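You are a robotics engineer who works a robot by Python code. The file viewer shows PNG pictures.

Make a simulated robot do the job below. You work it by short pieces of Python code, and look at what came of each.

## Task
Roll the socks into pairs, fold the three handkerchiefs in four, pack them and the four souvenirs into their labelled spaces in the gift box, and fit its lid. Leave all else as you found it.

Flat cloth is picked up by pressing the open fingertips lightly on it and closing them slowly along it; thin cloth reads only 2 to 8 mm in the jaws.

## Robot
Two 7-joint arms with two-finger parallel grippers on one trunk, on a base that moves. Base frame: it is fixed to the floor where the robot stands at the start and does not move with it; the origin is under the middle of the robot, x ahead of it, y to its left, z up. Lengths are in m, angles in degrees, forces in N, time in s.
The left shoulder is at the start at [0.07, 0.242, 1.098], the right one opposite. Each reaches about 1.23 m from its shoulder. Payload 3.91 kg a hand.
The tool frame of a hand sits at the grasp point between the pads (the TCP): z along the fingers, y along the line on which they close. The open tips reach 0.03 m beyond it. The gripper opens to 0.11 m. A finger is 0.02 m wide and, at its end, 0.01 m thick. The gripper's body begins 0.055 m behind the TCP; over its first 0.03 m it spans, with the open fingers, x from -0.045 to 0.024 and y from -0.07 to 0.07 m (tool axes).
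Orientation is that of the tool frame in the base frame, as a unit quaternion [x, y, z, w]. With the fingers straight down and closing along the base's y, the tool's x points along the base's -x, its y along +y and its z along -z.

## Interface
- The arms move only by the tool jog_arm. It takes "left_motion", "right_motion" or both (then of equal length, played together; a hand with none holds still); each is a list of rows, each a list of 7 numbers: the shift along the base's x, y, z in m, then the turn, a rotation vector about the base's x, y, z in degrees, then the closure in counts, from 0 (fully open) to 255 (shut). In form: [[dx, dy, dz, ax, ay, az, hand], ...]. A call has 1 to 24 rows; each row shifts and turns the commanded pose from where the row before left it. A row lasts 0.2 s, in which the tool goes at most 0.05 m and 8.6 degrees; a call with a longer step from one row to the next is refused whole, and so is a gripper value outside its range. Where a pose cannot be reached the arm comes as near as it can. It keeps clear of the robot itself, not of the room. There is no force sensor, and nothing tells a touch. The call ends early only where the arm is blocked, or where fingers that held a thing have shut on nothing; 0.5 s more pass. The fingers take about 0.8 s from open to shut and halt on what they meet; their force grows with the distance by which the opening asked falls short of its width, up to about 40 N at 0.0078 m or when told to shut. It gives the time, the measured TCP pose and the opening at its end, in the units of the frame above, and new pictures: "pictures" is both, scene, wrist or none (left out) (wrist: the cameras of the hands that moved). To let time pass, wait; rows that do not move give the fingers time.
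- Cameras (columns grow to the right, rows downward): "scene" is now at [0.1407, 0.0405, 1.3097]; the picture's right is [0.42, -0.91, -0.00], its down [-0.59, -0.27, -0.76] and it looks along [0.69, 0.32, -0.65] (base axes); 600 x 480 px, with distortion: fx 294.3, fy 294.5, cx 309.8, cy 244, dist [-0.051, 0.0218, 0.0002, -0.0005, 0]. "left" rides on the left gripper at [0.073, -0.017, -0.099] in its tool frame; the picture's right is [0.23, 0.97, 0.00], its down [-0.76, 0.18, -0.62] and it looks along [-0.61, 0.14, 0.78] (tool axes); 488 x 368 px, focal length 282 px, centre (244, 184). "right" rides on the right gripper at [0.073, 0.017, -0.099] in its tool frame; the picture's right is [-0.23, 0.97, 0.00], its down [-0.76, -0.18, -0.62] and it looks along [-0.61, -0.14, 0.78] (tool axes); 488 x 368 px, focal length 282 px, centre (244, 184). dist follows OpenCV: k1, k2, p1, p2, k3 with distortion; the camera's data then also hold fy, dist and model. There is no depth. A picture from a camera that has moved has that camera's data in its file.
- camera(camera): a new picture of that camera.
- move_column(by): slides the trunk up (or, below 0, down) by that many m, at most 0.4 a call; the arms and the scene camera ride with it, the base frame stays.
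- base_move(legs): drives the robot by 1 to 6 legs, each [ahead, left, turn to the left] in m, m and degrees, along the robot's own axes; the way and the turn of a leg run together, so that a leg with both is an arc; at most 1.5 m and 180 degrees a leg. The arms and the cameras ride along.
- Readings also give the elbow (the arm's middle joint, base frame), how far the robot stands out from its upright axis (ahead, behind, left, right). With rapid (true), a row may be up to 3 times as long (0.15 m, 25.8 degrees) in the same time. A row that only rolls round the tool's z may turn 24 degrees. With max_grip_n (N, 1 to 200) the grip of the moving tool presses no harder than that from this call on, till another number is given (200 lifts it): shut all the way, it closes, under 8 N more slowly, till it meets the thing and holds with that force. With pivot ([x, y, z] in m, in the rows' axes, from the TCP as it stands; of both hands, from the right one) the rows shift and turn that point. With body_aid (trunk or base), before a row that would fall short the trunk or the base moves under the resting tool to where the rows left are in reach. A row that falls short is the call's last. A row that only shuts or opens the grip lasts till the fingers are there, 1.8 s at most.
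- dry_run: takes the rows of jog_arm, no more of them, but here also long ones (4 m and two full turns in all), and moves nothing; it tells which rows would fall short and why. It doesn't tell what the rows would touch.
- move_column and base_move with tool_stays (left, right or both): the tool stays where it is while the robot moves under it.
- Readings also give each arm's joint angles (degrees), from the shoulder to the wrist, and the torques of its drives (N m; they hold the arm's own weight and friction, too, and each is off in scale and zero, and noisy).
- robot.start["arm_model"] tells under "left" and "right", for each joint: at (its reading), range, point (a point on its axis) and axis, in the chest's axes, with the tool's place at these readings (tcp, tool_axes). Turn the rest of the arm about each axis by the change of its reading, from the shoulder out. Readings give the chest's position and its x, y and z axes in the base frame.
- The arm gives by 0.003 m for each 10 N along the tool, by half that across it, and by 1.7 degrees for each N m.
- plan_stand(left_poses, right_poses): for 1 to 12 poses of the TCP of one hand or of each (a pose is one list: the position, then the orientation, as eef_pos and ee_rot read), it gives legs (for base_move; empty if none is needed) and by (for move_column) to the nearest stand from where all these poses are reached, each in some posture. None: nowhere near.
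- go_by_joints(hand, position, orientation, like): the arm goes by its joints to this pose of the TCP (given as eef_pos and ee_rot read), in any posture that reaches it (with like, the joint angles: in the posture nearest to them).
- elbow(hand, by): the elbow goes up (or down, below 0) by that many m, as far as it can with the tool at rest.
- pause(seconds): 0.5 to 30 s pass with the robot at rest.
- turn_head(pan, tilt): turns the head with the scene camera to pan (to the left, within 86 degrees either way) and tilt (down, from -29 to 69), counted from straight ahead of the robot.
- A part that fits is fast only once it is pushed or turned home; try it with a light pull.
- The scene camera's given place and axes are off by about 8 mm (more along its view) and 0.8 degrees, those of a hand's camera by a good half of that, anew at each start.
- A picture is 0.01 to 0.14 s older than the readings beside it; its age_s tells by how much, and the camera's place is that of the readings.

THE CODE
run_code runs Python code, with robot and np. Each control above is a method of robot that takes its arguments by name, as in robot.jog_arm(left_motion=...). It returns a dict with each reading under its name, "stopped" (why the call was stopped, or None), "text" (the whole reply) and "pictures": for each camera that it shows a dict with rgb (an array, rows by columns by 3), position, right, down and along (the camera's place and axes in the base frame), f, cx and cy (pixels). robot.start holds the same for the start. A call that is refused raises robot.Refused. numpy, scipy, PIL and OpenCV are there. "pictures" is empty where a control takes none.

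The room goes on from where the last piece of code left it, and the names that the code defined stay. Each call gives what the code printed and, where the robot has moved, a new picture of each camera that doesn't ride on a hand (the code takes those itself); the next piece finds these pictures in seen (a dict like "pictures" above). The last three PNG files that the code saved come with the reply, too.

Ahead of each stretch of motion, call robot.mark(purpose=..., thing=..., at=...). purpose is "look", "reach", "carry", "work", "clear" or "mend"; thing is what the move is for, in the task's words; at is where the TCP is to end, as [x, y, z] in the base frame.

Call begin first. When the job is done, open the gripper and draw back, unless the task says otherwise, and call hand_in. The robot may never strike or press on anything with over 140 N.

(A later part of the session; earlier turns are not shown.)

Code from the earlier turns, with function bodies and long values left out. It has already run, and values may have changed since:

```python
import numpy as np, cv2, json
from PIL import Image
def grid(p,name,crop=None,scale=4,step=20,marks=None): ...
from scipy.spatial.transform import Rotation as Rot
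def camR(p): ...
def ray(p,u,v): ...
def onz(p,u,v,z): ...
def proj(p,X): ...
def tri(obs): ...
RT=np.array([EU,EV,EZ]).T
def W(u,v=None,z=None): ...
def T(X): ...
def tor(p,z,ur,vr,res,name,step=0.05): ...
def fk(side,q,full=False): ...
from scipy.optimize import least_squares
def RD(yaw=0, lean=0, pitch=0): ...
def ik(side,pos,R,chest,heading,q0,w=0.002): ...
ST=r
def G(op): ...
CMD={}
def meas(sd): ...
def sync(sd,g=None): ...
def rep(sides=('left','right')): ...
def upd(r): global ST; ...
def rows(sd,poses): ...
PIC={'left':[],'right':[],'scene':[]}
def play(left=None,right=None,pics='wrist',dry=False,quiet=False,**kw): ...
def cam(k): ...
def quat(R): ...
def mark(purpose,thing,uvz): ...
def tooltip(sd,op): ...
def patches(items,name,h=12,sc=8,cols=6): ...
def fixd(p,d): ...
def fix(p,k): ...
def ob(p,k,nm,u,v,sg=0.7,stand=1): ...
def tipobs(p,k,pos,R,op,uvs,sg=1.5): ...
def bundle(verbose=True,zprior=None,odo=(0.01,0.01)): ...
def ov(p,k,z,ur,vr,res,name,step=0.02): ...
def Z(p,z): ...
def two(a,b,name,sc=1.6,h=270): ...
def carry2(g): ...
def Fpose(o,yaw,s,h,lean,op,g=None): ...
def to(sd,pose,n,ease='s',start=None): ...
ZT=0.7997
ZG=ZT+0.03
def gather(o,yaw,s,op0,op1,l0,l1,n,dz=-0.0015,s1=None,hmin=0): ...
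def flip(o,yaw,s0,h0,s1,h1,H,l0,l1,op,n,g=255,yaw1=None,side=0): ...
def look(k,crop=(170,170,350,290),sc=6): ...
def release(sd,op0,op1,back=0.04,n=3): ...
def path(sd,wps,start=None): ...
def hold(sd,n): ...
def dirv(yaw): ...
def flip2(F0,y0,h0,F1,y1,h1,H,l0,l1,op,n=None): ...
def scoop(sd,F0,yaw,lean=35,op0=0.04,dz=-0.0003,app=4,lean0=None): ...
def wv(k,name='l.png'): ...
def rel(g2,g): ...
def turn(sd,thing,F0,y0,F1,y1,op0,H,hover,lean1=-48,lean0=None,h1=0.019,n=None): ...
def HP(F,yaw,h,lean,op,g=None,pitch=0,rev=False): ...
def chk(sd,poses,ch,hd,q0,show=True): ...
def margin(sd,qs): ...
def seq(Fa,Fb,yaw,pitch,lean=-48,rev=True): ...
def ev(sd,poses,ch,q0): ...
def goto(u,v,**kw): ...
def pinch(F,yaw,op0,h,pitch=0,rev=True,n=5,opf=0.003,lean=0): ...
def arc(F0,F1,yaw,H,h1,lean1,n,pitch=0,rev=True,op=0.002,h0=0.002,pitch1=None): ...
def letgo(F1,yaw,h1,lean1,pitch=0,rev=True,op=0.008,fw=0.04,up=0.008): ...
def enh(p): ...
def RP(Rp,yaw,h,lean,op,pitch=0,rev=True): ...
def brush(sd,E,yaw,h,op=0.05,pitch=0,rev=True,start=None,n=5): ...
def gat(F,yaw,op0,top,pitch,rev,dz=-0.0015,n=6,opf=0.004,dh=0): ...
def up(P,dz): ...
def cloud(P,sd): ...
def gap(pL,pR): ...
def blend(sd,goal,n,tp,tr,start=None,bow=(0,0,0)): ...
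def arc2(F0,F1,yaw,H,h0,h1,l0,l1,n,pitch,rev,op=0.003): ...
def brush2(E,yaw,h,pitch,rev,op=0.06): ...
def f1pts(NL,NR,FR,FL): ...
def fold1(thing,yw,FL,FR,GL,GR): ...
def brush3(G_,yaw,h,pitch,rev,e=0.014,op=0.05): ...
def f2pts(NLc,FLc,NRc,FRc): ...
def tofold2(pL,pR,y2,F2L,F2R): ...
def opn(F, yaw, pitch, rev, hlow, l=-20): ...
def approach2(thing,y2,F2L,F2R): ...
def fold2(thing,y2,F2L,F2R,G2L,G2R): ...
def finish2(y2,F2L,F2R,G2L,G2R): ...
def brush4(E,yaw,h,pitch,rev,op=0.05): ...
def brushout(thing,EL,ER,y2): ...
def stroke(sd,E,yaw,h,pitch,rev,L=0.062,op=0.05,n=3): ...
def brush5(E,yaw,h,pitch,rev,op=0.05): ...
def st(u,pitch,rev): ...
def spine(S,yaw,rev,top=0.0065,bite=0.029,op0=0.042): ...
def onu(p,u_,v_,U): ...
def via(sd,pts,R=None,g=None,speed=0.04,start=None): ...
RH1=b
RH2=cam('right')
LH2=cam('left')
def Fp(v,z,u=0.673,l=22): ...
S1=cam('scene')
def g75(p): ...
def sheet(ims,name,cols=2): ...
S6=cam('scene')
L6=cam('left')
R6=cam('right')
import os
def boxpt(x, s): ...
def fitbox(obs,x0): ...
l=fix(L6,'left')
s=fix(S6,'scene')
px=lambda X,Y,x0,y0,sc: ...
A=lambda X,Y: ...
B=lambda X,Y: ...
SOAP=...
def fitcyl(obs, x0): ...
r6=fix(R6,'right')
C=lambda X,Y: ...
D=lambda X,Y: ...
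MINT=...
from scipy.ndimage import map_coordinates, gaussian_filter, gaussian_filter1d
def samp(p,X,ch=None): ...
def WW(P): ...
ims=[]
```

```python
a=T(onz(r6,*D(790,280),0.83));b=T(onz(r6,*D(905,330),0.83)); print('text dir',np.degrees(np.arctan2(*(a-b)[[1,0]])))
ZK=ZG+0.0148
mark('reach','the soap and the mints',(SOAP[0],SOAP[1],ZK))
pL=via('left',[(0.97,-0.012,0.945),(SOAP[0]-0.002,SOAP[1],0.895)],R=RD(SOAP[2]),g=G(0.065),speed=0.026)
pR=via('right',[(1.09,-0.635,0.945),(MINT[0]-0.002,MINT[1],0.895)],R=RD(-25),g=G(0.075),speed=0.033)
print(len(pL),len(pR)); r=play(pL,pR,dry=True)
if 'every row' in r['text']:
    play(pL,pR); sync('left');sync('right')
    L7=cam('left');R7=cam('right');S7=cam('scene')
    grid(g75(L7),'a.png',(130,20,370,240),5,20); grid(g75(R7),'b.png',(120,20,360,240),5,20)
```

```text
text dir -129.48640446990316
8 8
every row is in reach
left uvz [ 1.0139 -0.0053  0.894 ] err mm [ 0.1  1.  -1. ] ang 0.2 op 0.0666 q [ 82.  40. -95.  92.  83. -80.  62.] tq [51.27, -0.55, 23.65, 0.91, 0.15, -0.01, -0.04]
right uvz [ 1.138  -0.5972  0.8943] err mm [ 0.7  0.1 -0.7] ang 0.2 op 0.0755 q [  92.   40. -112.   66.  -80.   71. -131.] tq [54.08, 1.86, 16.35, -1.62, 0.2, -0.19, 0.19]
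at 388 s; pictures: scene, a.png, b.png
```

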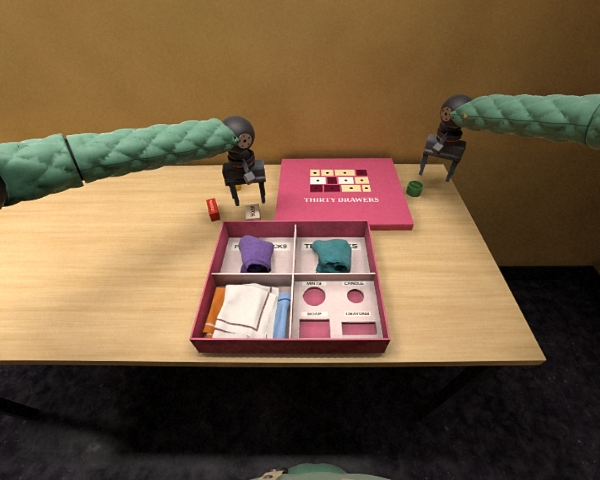

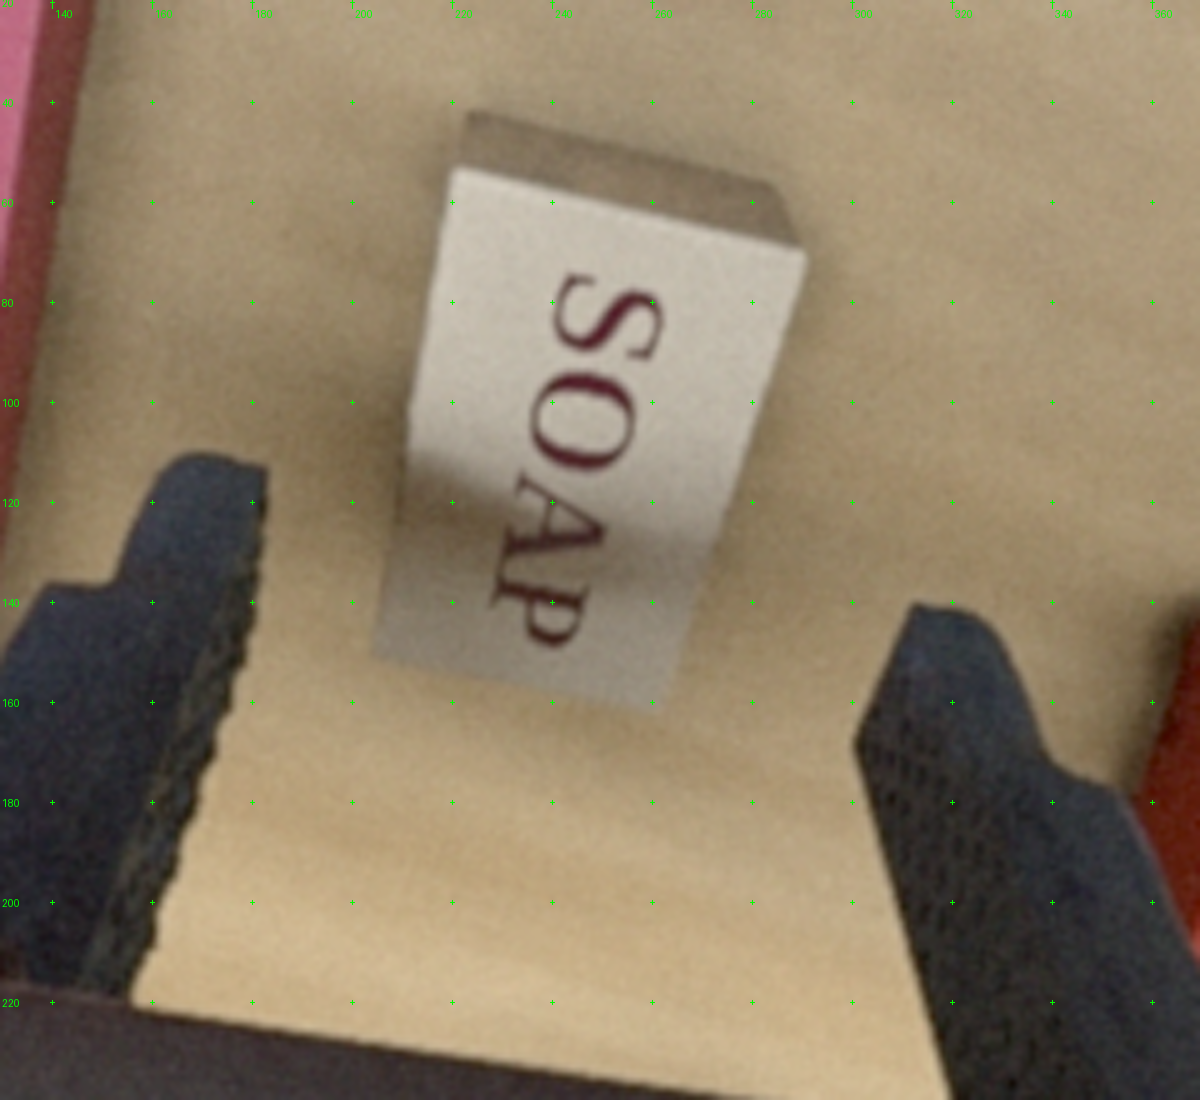

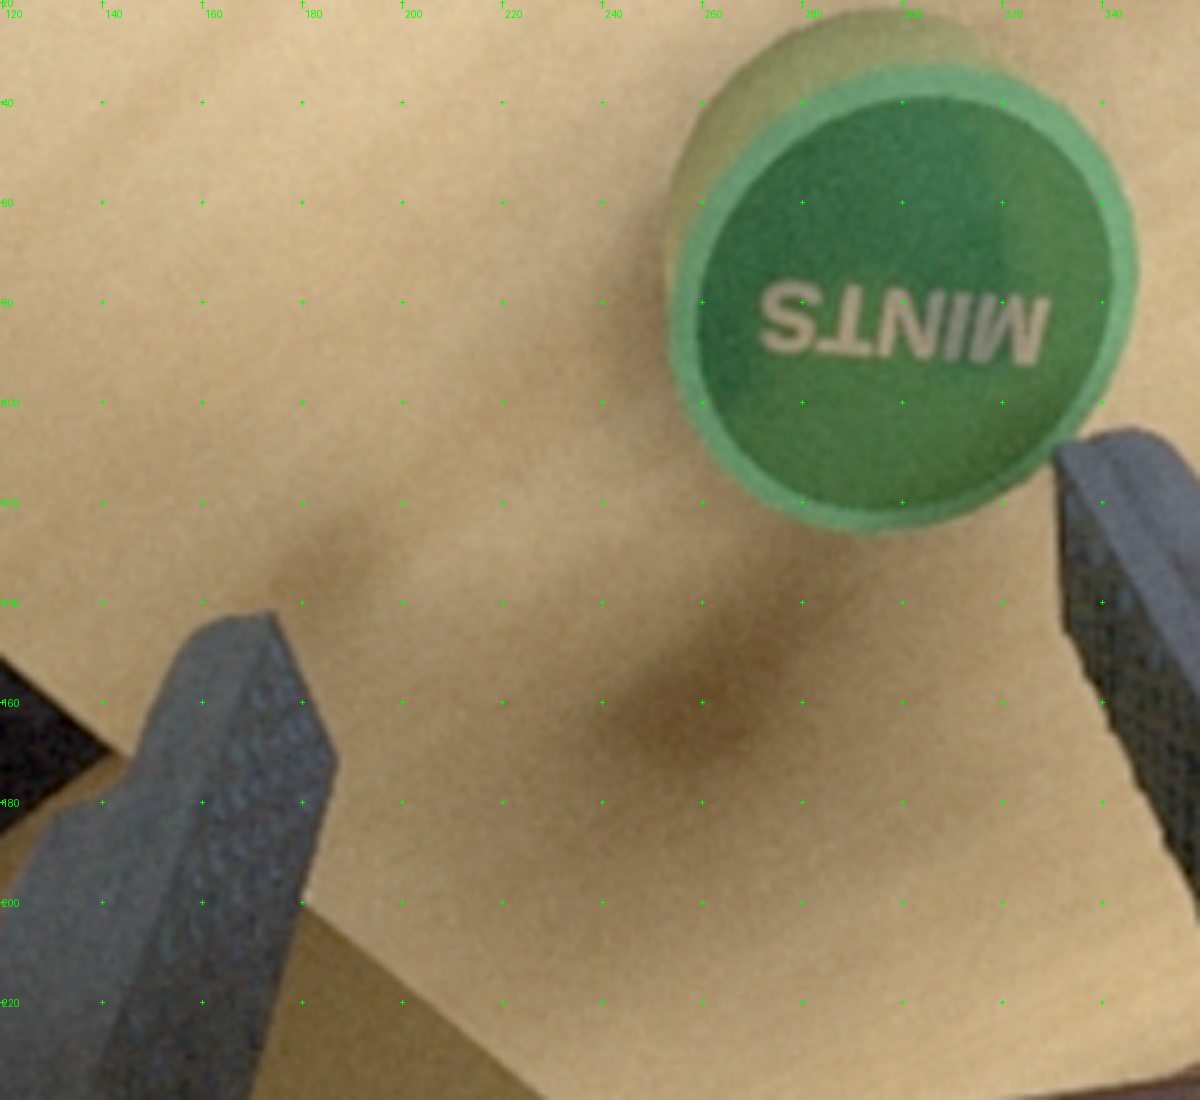

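```python
l7=fix(L7,'left'); r7=fix(R7,'right')
A=lambda X,Y:px(X,Y,130,20,5); B=lambda X,Y:px(X,Y,120,20,5)
SOAP2=fitbox([(l7,(-1,-1,1),*A(453,168),1),(l7,(-1,1,1),*A(809,254),1),(l7,(1,-1,1),*A(371,655),1),(l7,(1,1,1),*A(659,713),1),(l7,(-1,-1,0),*A(470,110),1),(l7,(-1,1,0),*A(775,183),1)],SOAP)
MINT2=fitcyl([(r7,1,*B(*q)) for q in[(935,62),(1050,100),(1120,185),(1139,270),(1110,380),(1000,490),(880,534),(780,508),(700,430),(668,320),(700,195),(800,98)]]+[(r7,0,*B(*q)) for q in[(885,7),(800,28),(730,78),(685,150)]],MINT)
R7b=cam('right');S7b=cam('scene')
two_=[(S6,421,188),(S7,421,188),(S7b,421,188)]
patches(two_,'a.png',h=24,sc=8,cols=3)
print(np.abs(R7b['rgb'].astype(int)-R7['rgb']).mean())
```

```text
[ 1.0141 -0.0066  8.87    0.0646  0.041   0.0295] [ 0.2  0.1 -0.3  0.2  0.2  0.3 -0.1 -0.3 -0.4 -0.6  0.4  0.3]
[ 1.1401 -0.5662  0.0515  0.0301] [-0.1 -0.3 -0.1  0.3  0.1 -0.6  0.6 -0.  -0.4  0.1  0.4  0.   0.1  0.   0.  -0.3]
14.086395966975529
at 388 s; pictures: a.png
```

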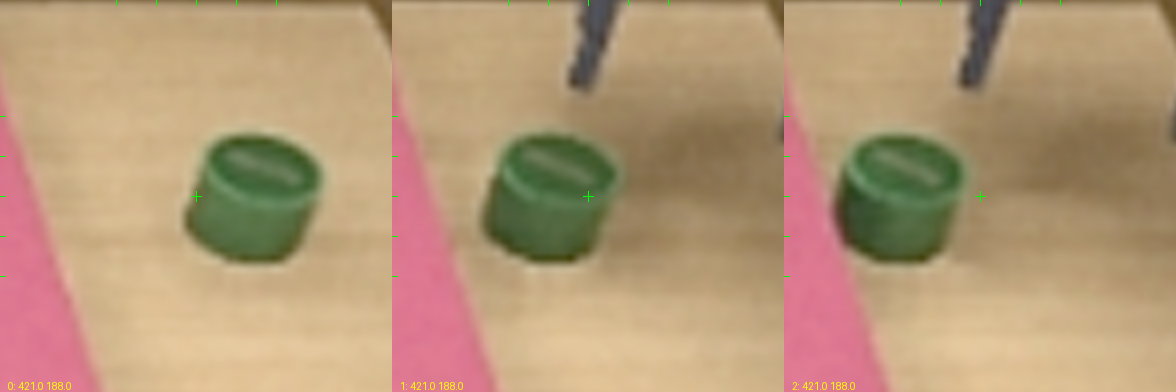

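```python
R7c=cam('right');S7c=cam('scene');L7c=cam('left')
print([float(np.abs(cv2.blur(a['rgb'],(7,7)).astype(int)-cv2.blur(b['rgb'],(7,7))).max()) for a,b in((R7b,R7c),(S7b,S7c),(L7,L7c))])
grid(g75(R7c),'a.png',(230,0,470,200),5,20)
d=np.abs(cv2.blur(S6['rgb'],(3,3)).astype(int)-cv2.blur(S7c['rgb'],(3,3))).max(2)
grid({'rgb':np.repeat(np.clip(d*4,0,255).astype(np.uint8)[...,None],3,2)},'b.png',(150,100,500,380),3,0)
```

```text
[26.0, 3.0, 79.0]
at 388 s; pictures: a.png, b.png
```

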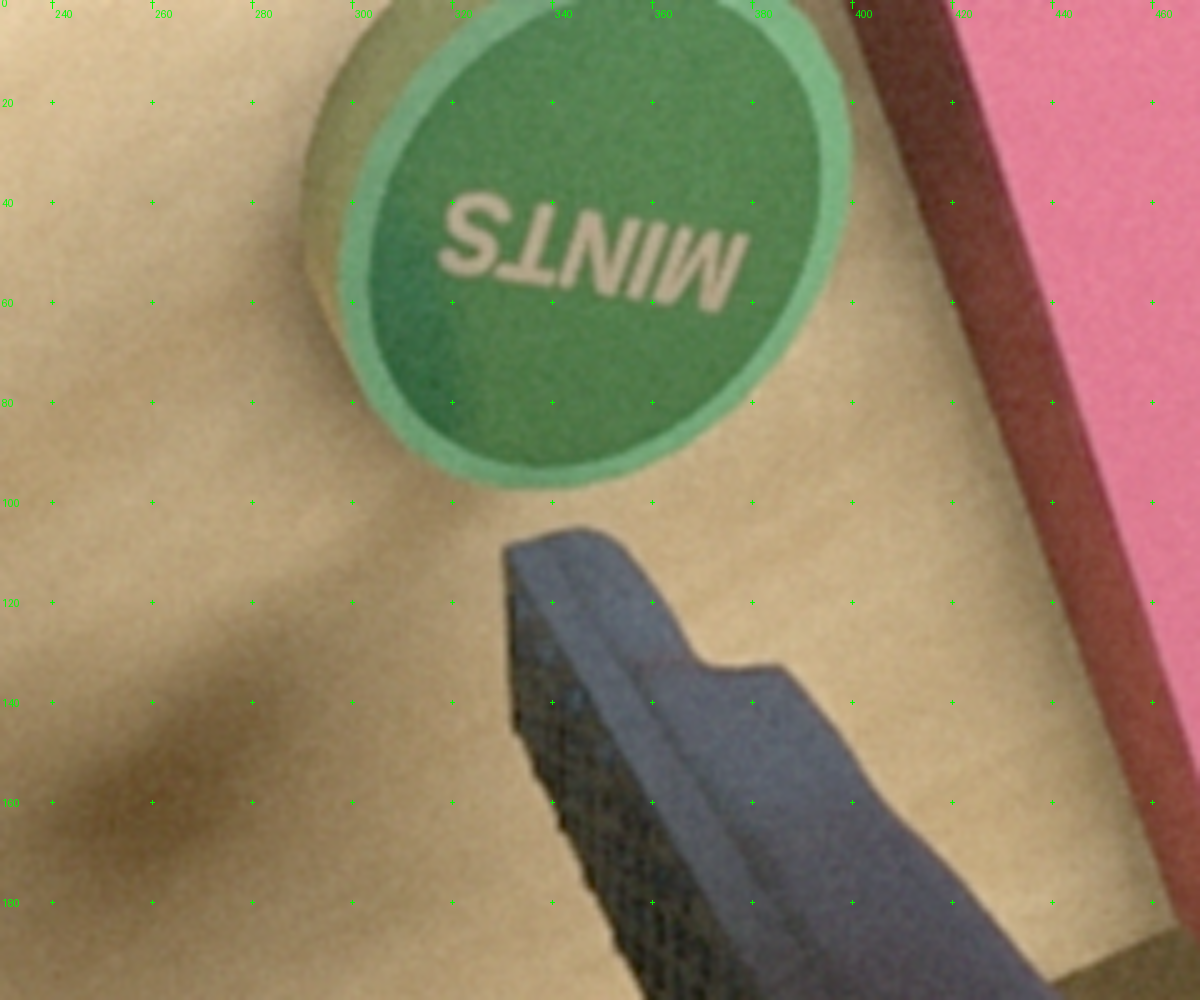

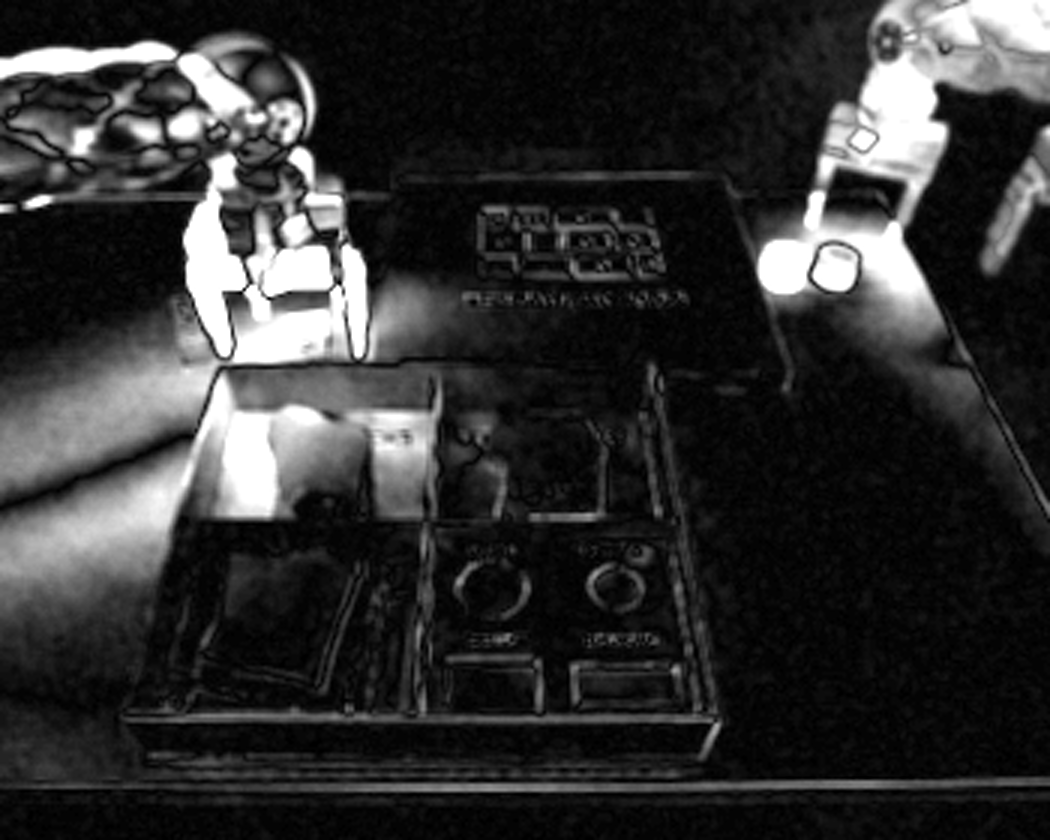

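```python
def edge_pts(p,pts,nrm,w=0.003,n=31,sign=None):
    """for 3D points pts with 3D normals nrm find the strongest colour edge within +-w; returns offsets, strengths"""
    s=np.linspace(-w,w,n); X=(pts[:,None]+s[None,:,None]*nrm[:,None]).reshape(-1,3)
    c,uv=samp(p,X); c=c.reshape(len(pts),n,3); ok=((uv[:,0]>2)&(uv[:,0]<p['rgb'].shape[1]-3)&(uv[:,1]>2)&(uv[:,1]<p['rgb'].shape[0]-3)).reshape(len(pts),n).all(1)
    g=np.linalg.norm(gaussian_filter1d(c,1.5,axis=1,order=1),axis=2); g[:,:2]=0;g[:,-2:]=0
    i=g.argmax(1); return s[i],g[np.arange(len(pts)),i]*ok
R7d=cam('right');L7d=cam('left')
print([float(np.abs(cv2.blur(a['rgb'],(7,7)).astype(int)-cv2.blur(b['rgb'],(7,7))).max()) for a,b in((R7d,R7c),(L7d,L7c))])
r7=fix(R7c,'right'); B=lambda X,Y:px(X,Y,230,0,5)
MINT3=fitcyl([(r7,1,*B(*q)) for q in[(795,8),(840,75),(852,160),(830,280),(760,385),(660,460),(540,490),(440,465),(365,385),(338,280),(362,150),(410,65),(465,8)]]+[(r7,0,*B(*q)) for q in[(385,8),(335,75),(305,160),(302,230)]],MINT)
for X,Y in[(943,8),(1050,310),(1195,745)]: print('lid top edge',T(onz(r7,*B(X,Y),0.825)))
for X,Y in[(853,8),(1000,420),(1172,915)]: print('lid bottom edge',T(onz(r7,*B(X,Y),ZT)))
grid(g75(L7d),'a.png',(130,20,370,240),5,20)
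print(T(np.array(L7['position'])),T(np.array(L7d['position'])),L7.get('age_s'),L7d.get('age_s'))
```

```text
[13.0, 11.0]
[ 1.1018 -0.5646  0.0498  0.1885] [-0.1 -0.1 -0.   0.   0.   0.1  0.1  0.  -0.  -0.  -0.1 -0.1 -0.1  2.8 -2.4 -2.4  2.3]
lid top edge [ 1.1433 -0.4995  0.825 ]
lid top edge [ 1.1791 -0.499   0.825 ]
lid top edge [ 1.2495 -0.4988  0.825 ]
lid bottom edge [ 1.1471 -0.4987  0.7997]
lid bottom edge [ 1.2053 -0.4991  0.7997]
lid bottom edge [ 1.3104 -0.5005  0.7997]
[ 0.9432 -0.0346  0.9929] [ 0.9428 -0.0347  0.9935] 0.038 0.036
at 388 s; pictures: a.png
```

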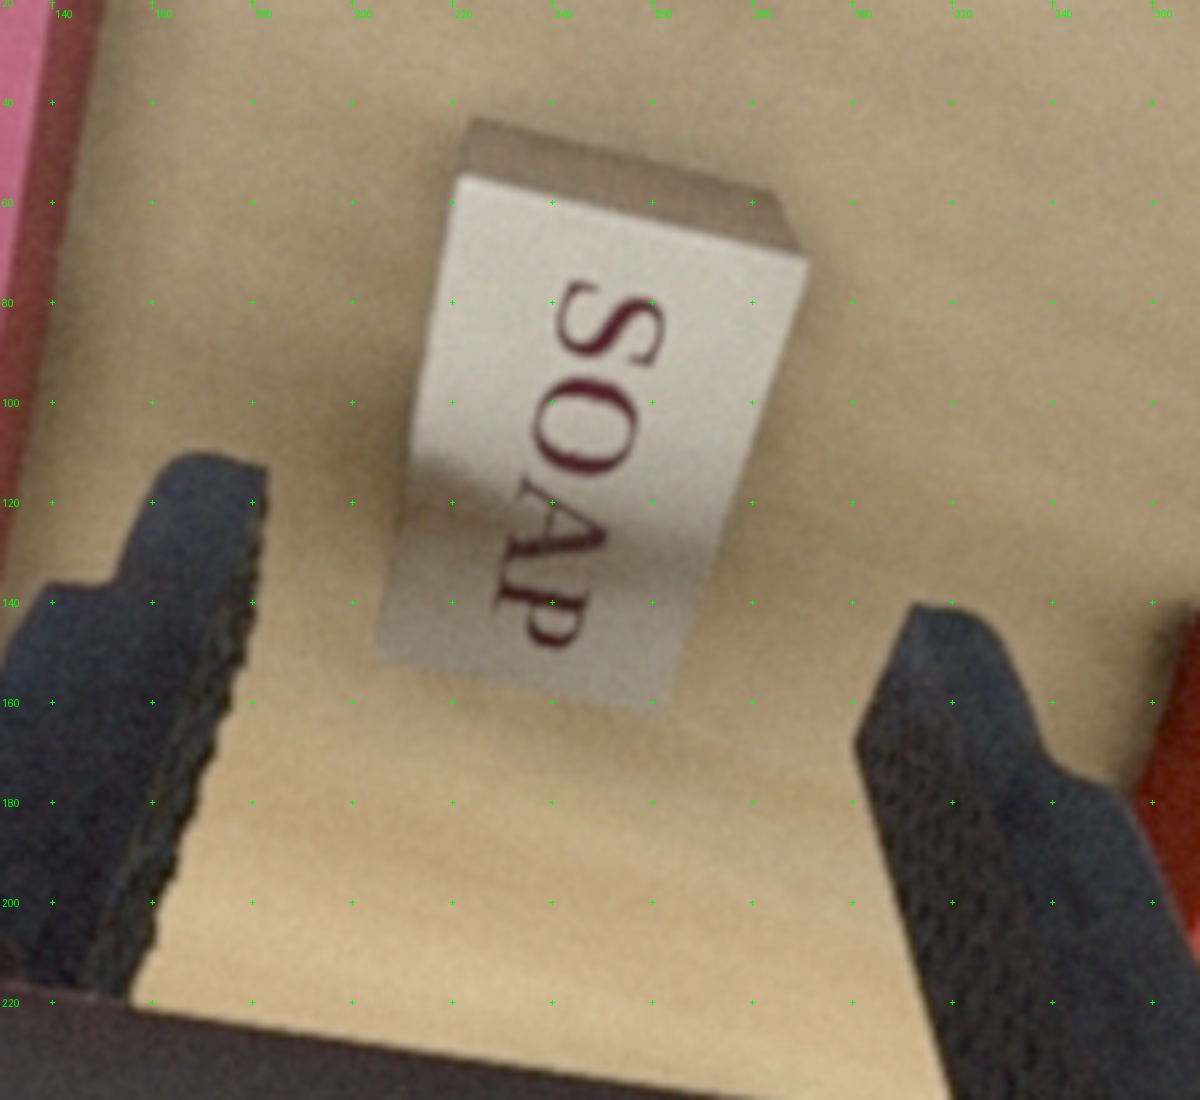

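```python
import time
def fitcyl2(obs,x0,H):
    def f(x):
        return [(np.hypot(*(T(onz(p,a,b,ZT+H*t))[:2]-x[:2]))-x[2]/2)*1000 for p,t,a,b in obs]
    r=least_squares(f,x0,x_scale=0.01); print(np.round(r.x,4),np.round(r.fun,1)); return r.x
MINT3=fitcyl2([(r7,1,*B(*q)) for q in[(795,8),(840,75),(852,160),(830,280),(760,385),(660,460),(540,490),(440,465),(365,385),(338,280),(362,150),(410,65),(465,8)]]+[(r7,0,*B(*q)) for q in[(385,8),(335,75),(305,160),(302,230)]],[1.14,-0.54,0.05],0.030)
l7=fix(L7d,'left')
SOAP2=fitbox([(l7,(-1,-1,1),*A(457,174),1),(l7,(-1,1,1),*A(810,260),1),(l7,(1,-1,1),*A(374,658),1),(l7,(1,1,1),*A(661,715),1),(l7,(-1,-1,0),*A(473,117),1),(l7,(-1,1,0),*A(776,190),1)],SOAP)
rr=robot.camera(camera='left'); print([k for k in rr.keys()])
```

```text
[ 1.1401 -0.5366  0.0519] [-0.5 -0.1 -0.2  0.3  0.2  0.1  0.  -0.1 -0.4 -0.2  0.2  0.5  0.5 -0.4 -0.1 -0.  -0. ]
[ 1.0144 -0.006   8.9453  0.0648  0.0411  0.029 ] [ 0.2  0.2 -0.3  0.1  0.3  0.2 -0.2 -0.3 -0.4 -0.6  0.5  0.2]
['stopped', 'text', 'taken', 'pictures']
at 388 s; pictures: none, as the robot has not moved
```

```python
MNT={}
for k in('left','right'):
    p=ST['pictures'][k]; tp,tR=meas(k); MNT[k]=(tR.T@(np.array(p['position'])-tp),tR.T@camR(p))
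def tcp(p,k):
    R=camR(p)@MNT[k][1].T; return np.array(p['position'])-R@MNT[k][0],R
def rest(k,t=0.4):
    time.sleep(t); return cam(k)
for k,p in(('left',L7d),('right',R7d)):
    a,b=tcp(p,k); print(k,T(a),T(a-CMD[k][0])); CMD[k][0]=a; CMD[k][1]=Rot.from_matrix(b).as_matrix()
mark('reach','the soap and the mints',(SOAP2[0],SOAP2[1],ZK))
pL=path('left',[((SOAP2[0],SOAP2[1],0.87),RD(SOAP2[2]),G(0.06),6,'s'),((SOAP2[0],SOAP2[1],ZK),None,G(0.06),3,'o')])
pR=path('right',[((MINT3[0],MINT3[1],0.875),RD(-70),G(0.07),6,'s'),((MINT3[0],MINT3[1],ZK),None,G(0.07),3,'o')])
print(len(pL),len(pR))
play(pL,pR,max_grip_n=15)
L8=rest('left');R8=cam('right')
grid(g75(L8),'a.png',(130,20,370,240),4,20); grid(g75(R8),'b.png',(120,20,360,240),4,20)
```

```text
left [ 1.0131 -0.0056  0.8951] [-0.0008 -0.0004  0.0011]
right [ 1.1372 -0.5965  0.8955] [-0.0008  0.0007  0.0012]
9 10
left uvz [ 1.0147 -0.007   0.8435] err mm [ 0.3 -0.9 -1. ] ang 0.1 op 0.0606 q [ 79.  39. -95.  89.  81. -77.  61.] tq [51.39, 1.14, 22.88, 1.14, -0.05, 0.1, -0.09]
right uvz [ 1.1409 -0.5363  0.8443] err mm [ 0.7  0.3 -0.2] ang 0.4 op 0.0694 q [  90.   34. -115.   64.  -79.   67.  -82.] tq [54.8, 2.91, 16.84, -1.77, 0.36, -0.2, 0.34]
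at 391 s; pictures: scene, a.png, b.png
```

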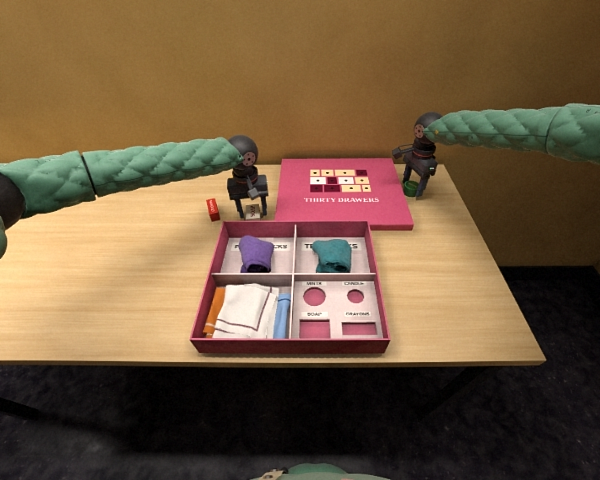

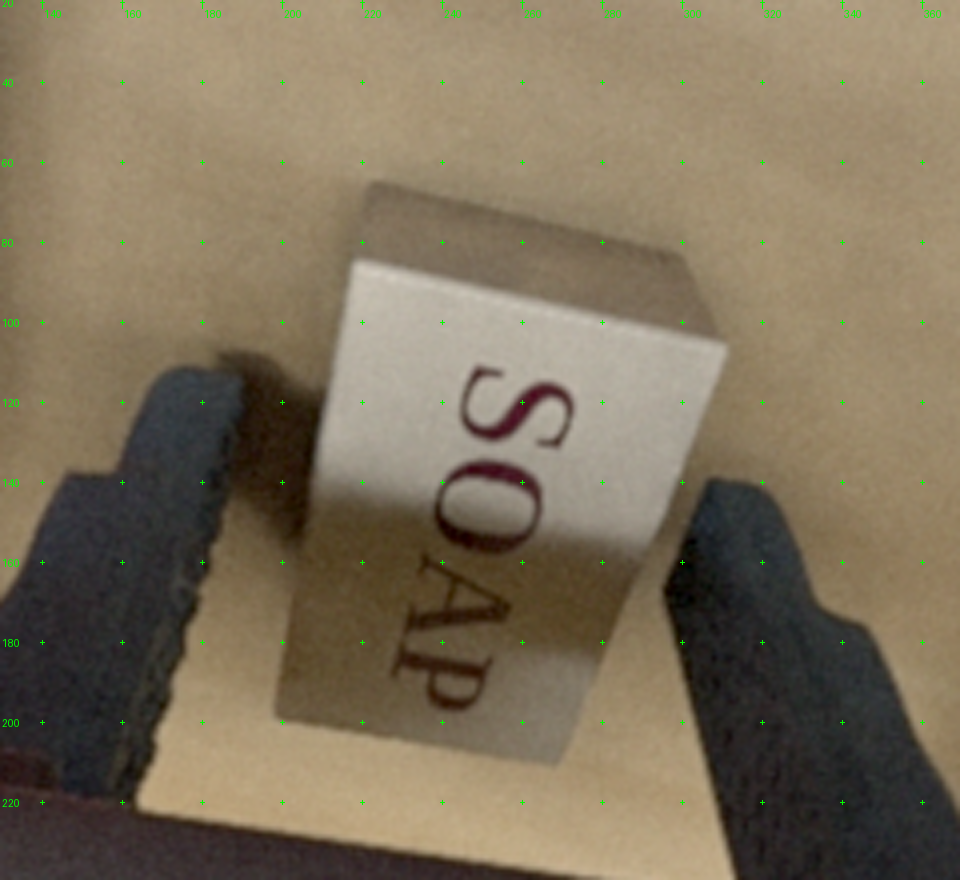

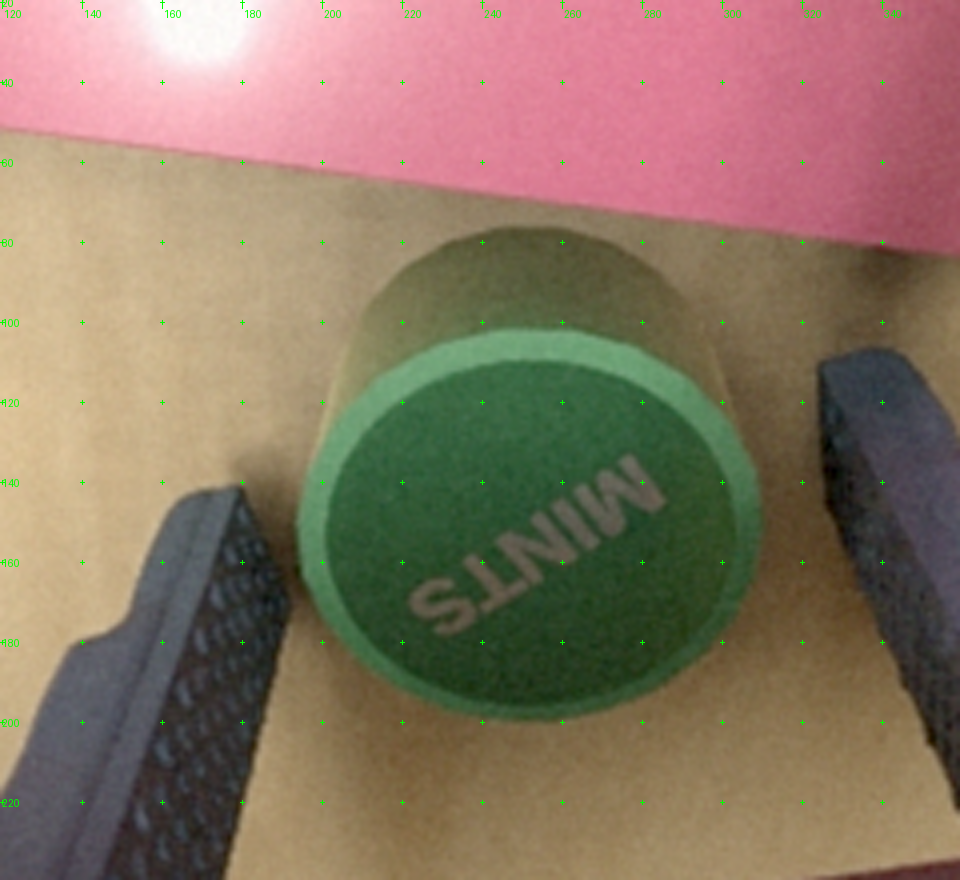

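```python
play(path('left',[(None,None,255,1)]),path('right',[(None,None,255,1)]),pics=None)
print(ST['left_opening'],ST['right_opening'])
L9=rest('left');R9=cam('right')
assert 0.035<ST['left_opening']<0.045 and 0.045<ST['right_opening']<0.055
mark('carry','the soap',(0.6235,-0.196,0.857))
a=path('left',[((SOAP2[0],SOAP2[1],0.875),None,255,2,'i')])
pL=a+via('left',[(0.995,-0.015,0.925),(0.93,-0.05,0.948),(0.70,-0.17,0.945),(0.635,-0.193,0.925),(0.6245,-0.196,0.905)],R=RD(-90),speed=0.036,start=a[-1])
b=path('right',[((MINT3[0],MINT3[1],0.875),None,255,2,'i')])
pR=b+via('right',[(1.11,-0.535,0.92),(1.0,-0.52,0.945),(0.82,-0.47,0.95)],R=RD(-30),speed=0.028,start=b[-1])
print(len(pL),len(pR),gap(pL,pR).min())
r=play(pL,pR,dry=True)
if 'every row' in r['text']:
    play(pL,pR)
    L10=rest('left');R10=cam('right');S10=cam('scene')
    grid(g75(L10),'a.png',(130,0,370,240),5,20); grid(g75(L9),'b.png',(130,20,370,240),4,20); grid(g75(R9),'c.png',(120,20,360,240),4,20)
```

```text
left uvz [ 1.0147 -0.0068  0.8435] err mm [ 0.2 -0.7 -1. ] ang 0.2 op 0.0416 q [ 79.  39. -96.  89.  81. -77.  61.] tq [51.67, 1.03, 23.48, 1.43, -0.07, 0.1, -0.05]
right uvz [ 1.1404 -0.537   0.8441] err mm [ 0.3 -0.4 -0.4] ang 0.3 op 0.0508 q [  90.   34. -115.   64.  -79.   67.  -82.] tq [52.65, 2.46, 16.05, -2.3, 0.28, -0.2, 0.26]
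0.0416 0.0508
18 17 0.165
every row is in reach
left uvz [ 0.6249 -0.1974  0.9048] err mm [ 0.4 -1.4 -0.2] ang 0.2 op 0.0416 q [  82.   31. -103.  135.   73.  -83.   16.] tq [41.24, -0.41, 19.03, 3.34, 0.06, 0.05, -0.1]
right uvz [ 0.8201 -0.4705  0.9497] err mm [ 0.1 -0.5 -0.3] ang 0.3 op 0.0508 q [ 105.   56. -120.  120.  -92.   70.  -87.] tq [35.8, -4.92, 17.94, 0.12, 0.4, -0.21, 0.28]
at 400 s; pictures: scene, a.png, b.png, c.png
```

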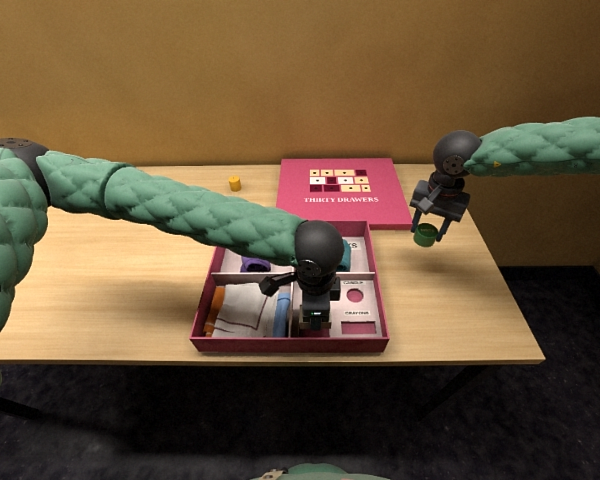

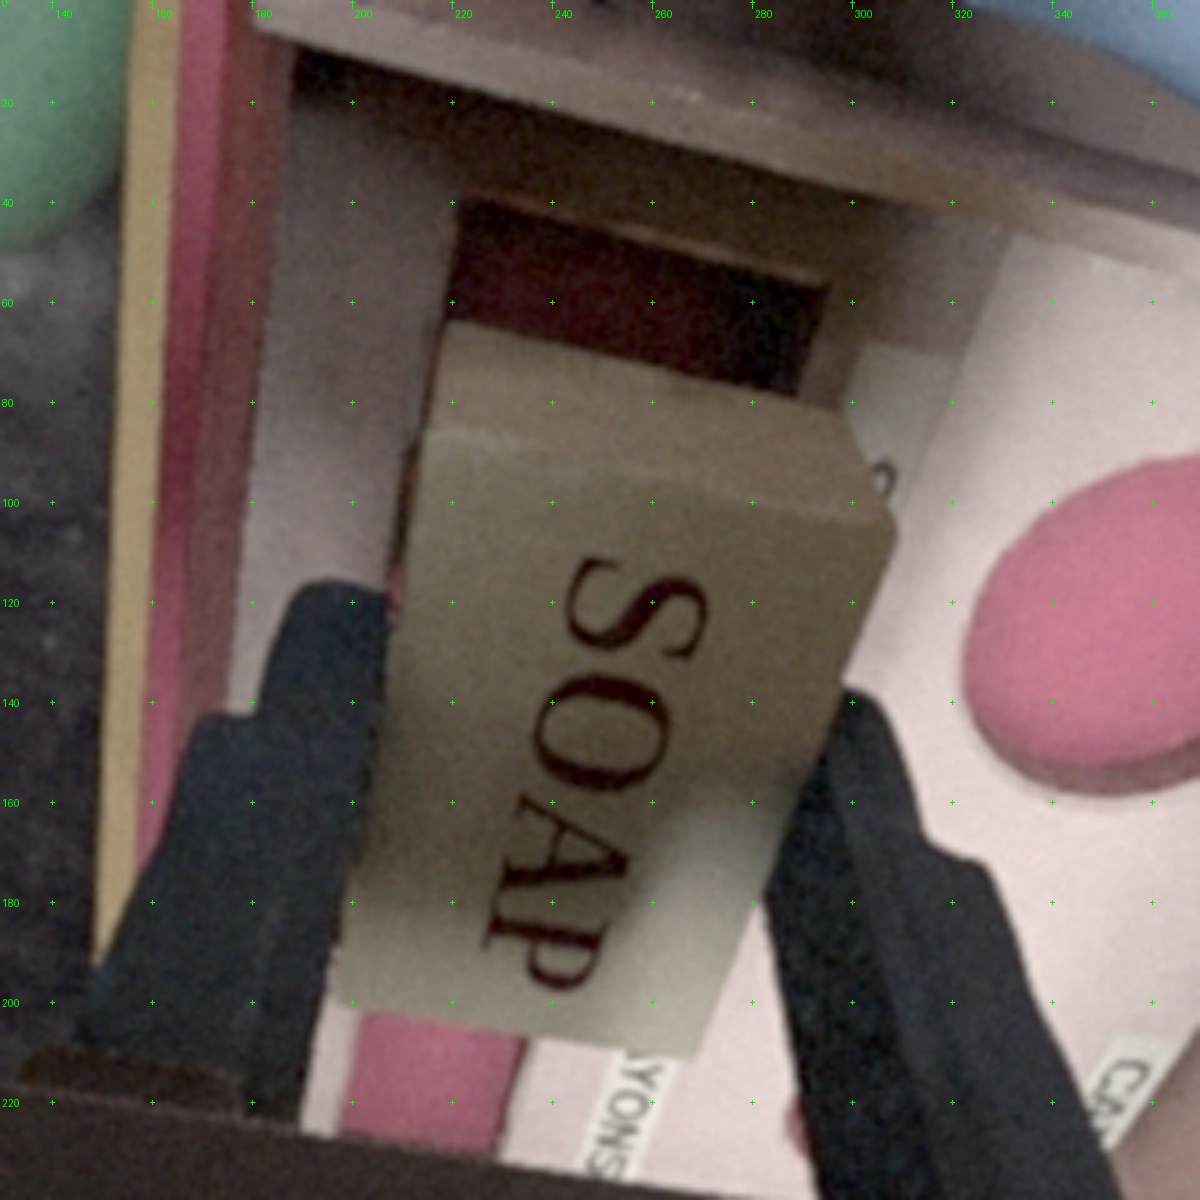

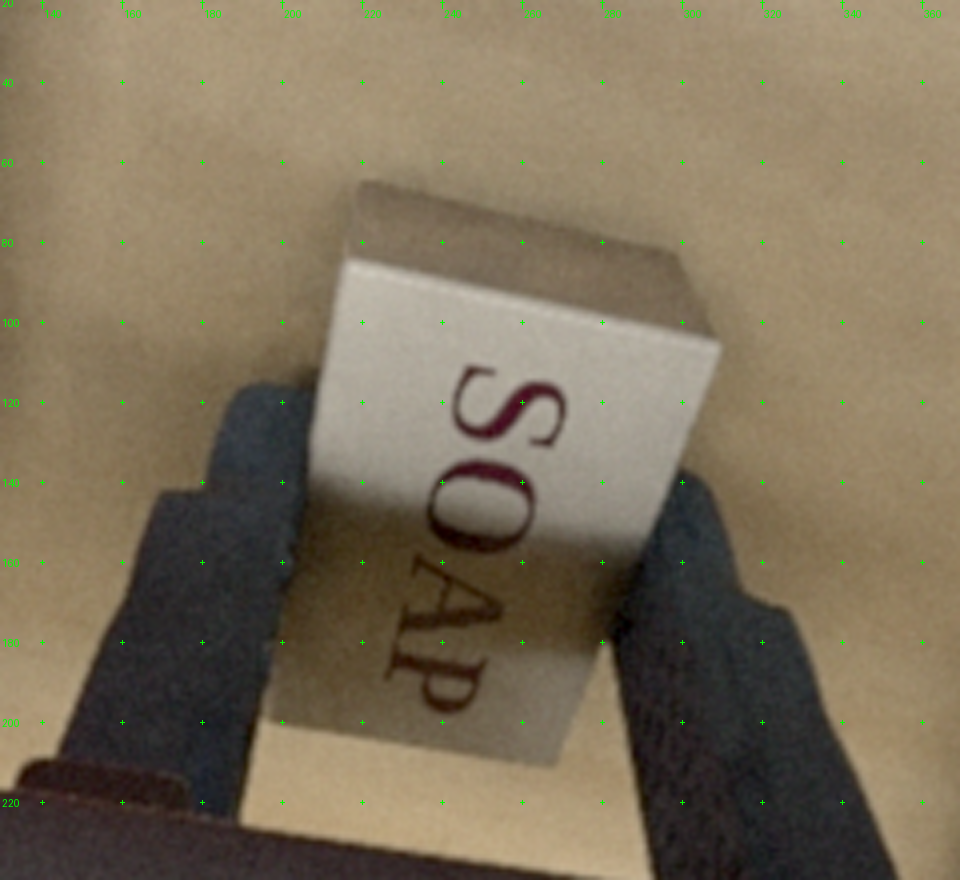

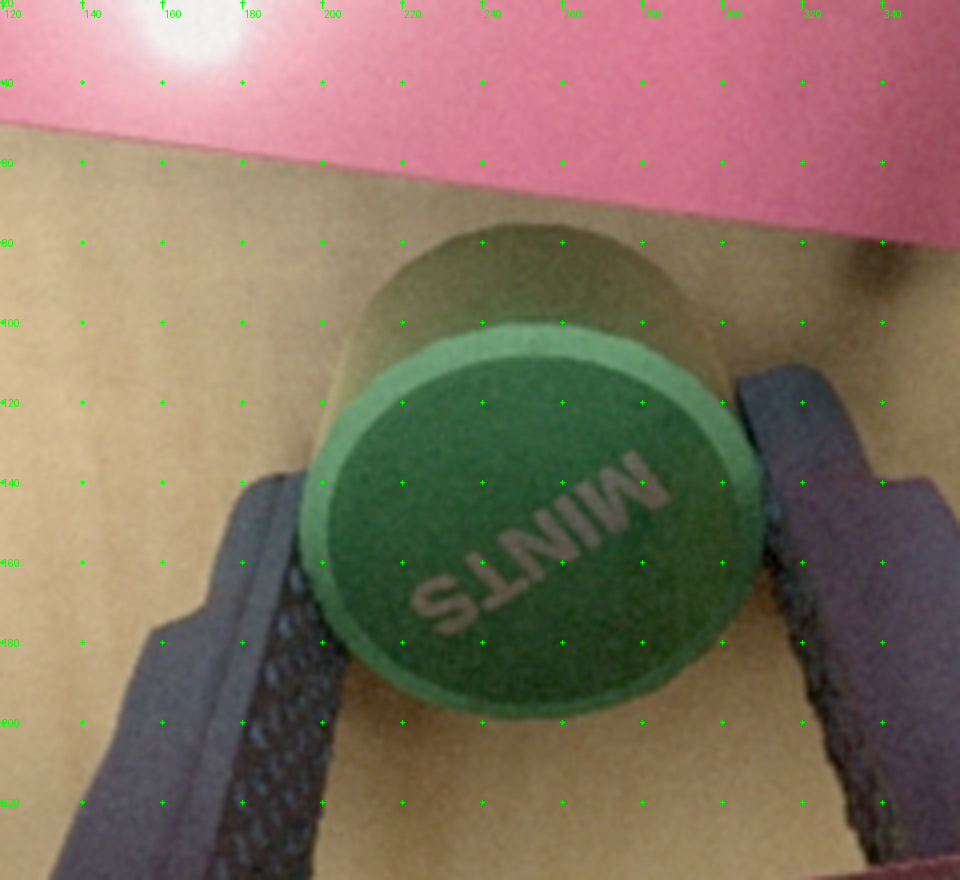

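```python
def avg(k,n=6):
    ps=[robot.camera(camera=k)['pictures'][k] for _ in range(n)]
    q=dict(ps[-1]); q['rgb']=np.mean([p['rgb'] for p in ps],0).round().astype(np.uint8); PIC[k].append(q); return q
def gm(p,g=0.5):
    q=dict(p); q['rgb']=np.clip((p['rgb']/255.)**g*255,0,255).astype(np.uint8); return q
L10=avg('left'); tp,tR=tcp(L10,'left'); print('tcp',T(tp))
l9=fix(L9,'left'); A=lambda X,Y:px(X,Y,130,20,4)
SG=fitbox([(l9,(-1,-1,1),*A(346,258),1),(l9,(-1,1,1),*A(722,344),1),(l9,(1,-1,1),*A(267,719),1),(l9,(1,1,1),*A(556,767),1),(l9,(-1,-1,0),*A(362,180),1),(l9,(-1,1,0),*A(674,253),1)],SOAP2)
t9,r9=tcp(L9,'left'); off=r9.T@(W(SG[0],SG[1],ZT)-t9); print('soap bottom centre in tool',off, 'yaw of tool',np.degrees(np.arctan2(*(RT.T@-r9[:,0])[[1,0]])))
print('soap bottom now',T(tp+tR@off),'tool yaw',np.degrees(np.arctan2(*(RT.T@-tR[:,0])[[1,0]])),'tilt',RT.T@tR[:,2])
ov(gm(L10),'left',0.823,(0.58,0.745),(-0.34,-0.14),0.00016,'a.png',0.01)
ov(gm(S7c,0.8),'scene',0.823,(0.58,0.745),(-0.34,-0.14),0.00025,'b.png',0.01)
```

```text
tcp [ 0.6252 -0.1988  0.9048]
[ 1.0148 -0.0068  9.0674  0.0649  0.041   0.0287] [-0.4  0.5 -0.6  0.1  0.3  0.  -0.4 -0.1  0.1 -0.5  1.1 -0.1]
soap bottom centre in tool [0.0002 0.0001 0.0439] yaw of tool 8.938437555821118
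soap bottom now [ 0.6251 -0.1987  0.8609] tool yaw -89.94877781583908 tilt [-0.0028 -0.0016 -1.    ]
at 400 s; pictures: a.png, b.png
```

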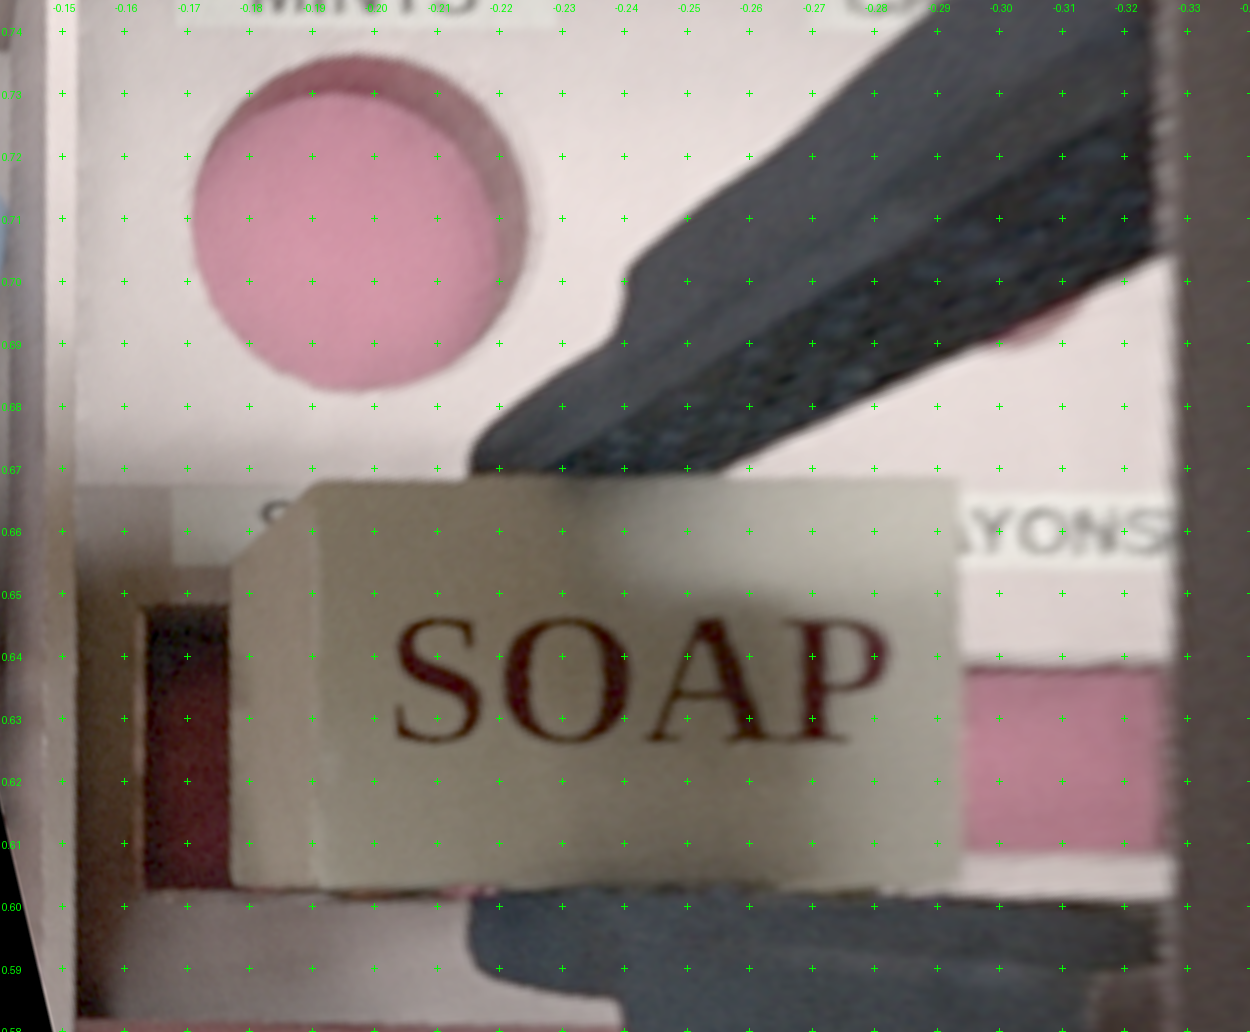

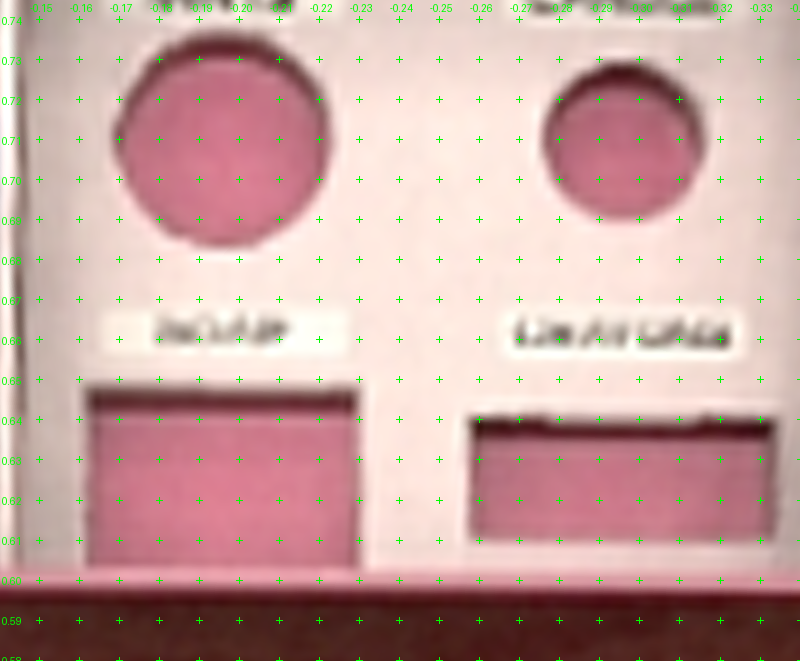

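```python
def shift(sd,d,R=None,g=None,n=3,ease='s',start=None):
    st=start or CMD[sd]; return path(sd,[(T(st[0])+np.array(d),R,st[2] if g is None else g,n,ease)],start)
def yawof(R): return np.degrees(np.arctan2(*(RT.T@-R[:,0])[[1,0]]))
tgt=np.array([0.625,-0.1975,0.875])
play(shift('left',tgt-T(tp),RD(-90.5),n=3),pics=None)
time.sleep(0.6); L11=avg('left',4); tp,tR=tcp(L11,'left'); print('tcp',T(tp),yawof(tR),'soap',T(tp+tR@off))
ov(gm(L11),'left',0.823,(0.58,0.745),(-0.34,-0.14),0.00016,'a.png',0.01)
```

```text
left uvz [ 0.6246 -0.1953  0.8748] err mm [ 0.3 -0.6 -0.4] ang 0.2 op 0.0416 q [  80.   31. -105.  133.   70.  -81.   15.] tq [40.69, -0.96, 18.3, 4.08, -0.1, 0.05, -0.09]
tcp [ 0.625  -0.1967  0.8749] -90.45605315027679 soap [ 0.6249 -0.1965  0.831 ]
at 401 s; pictures: scene, a.png
```

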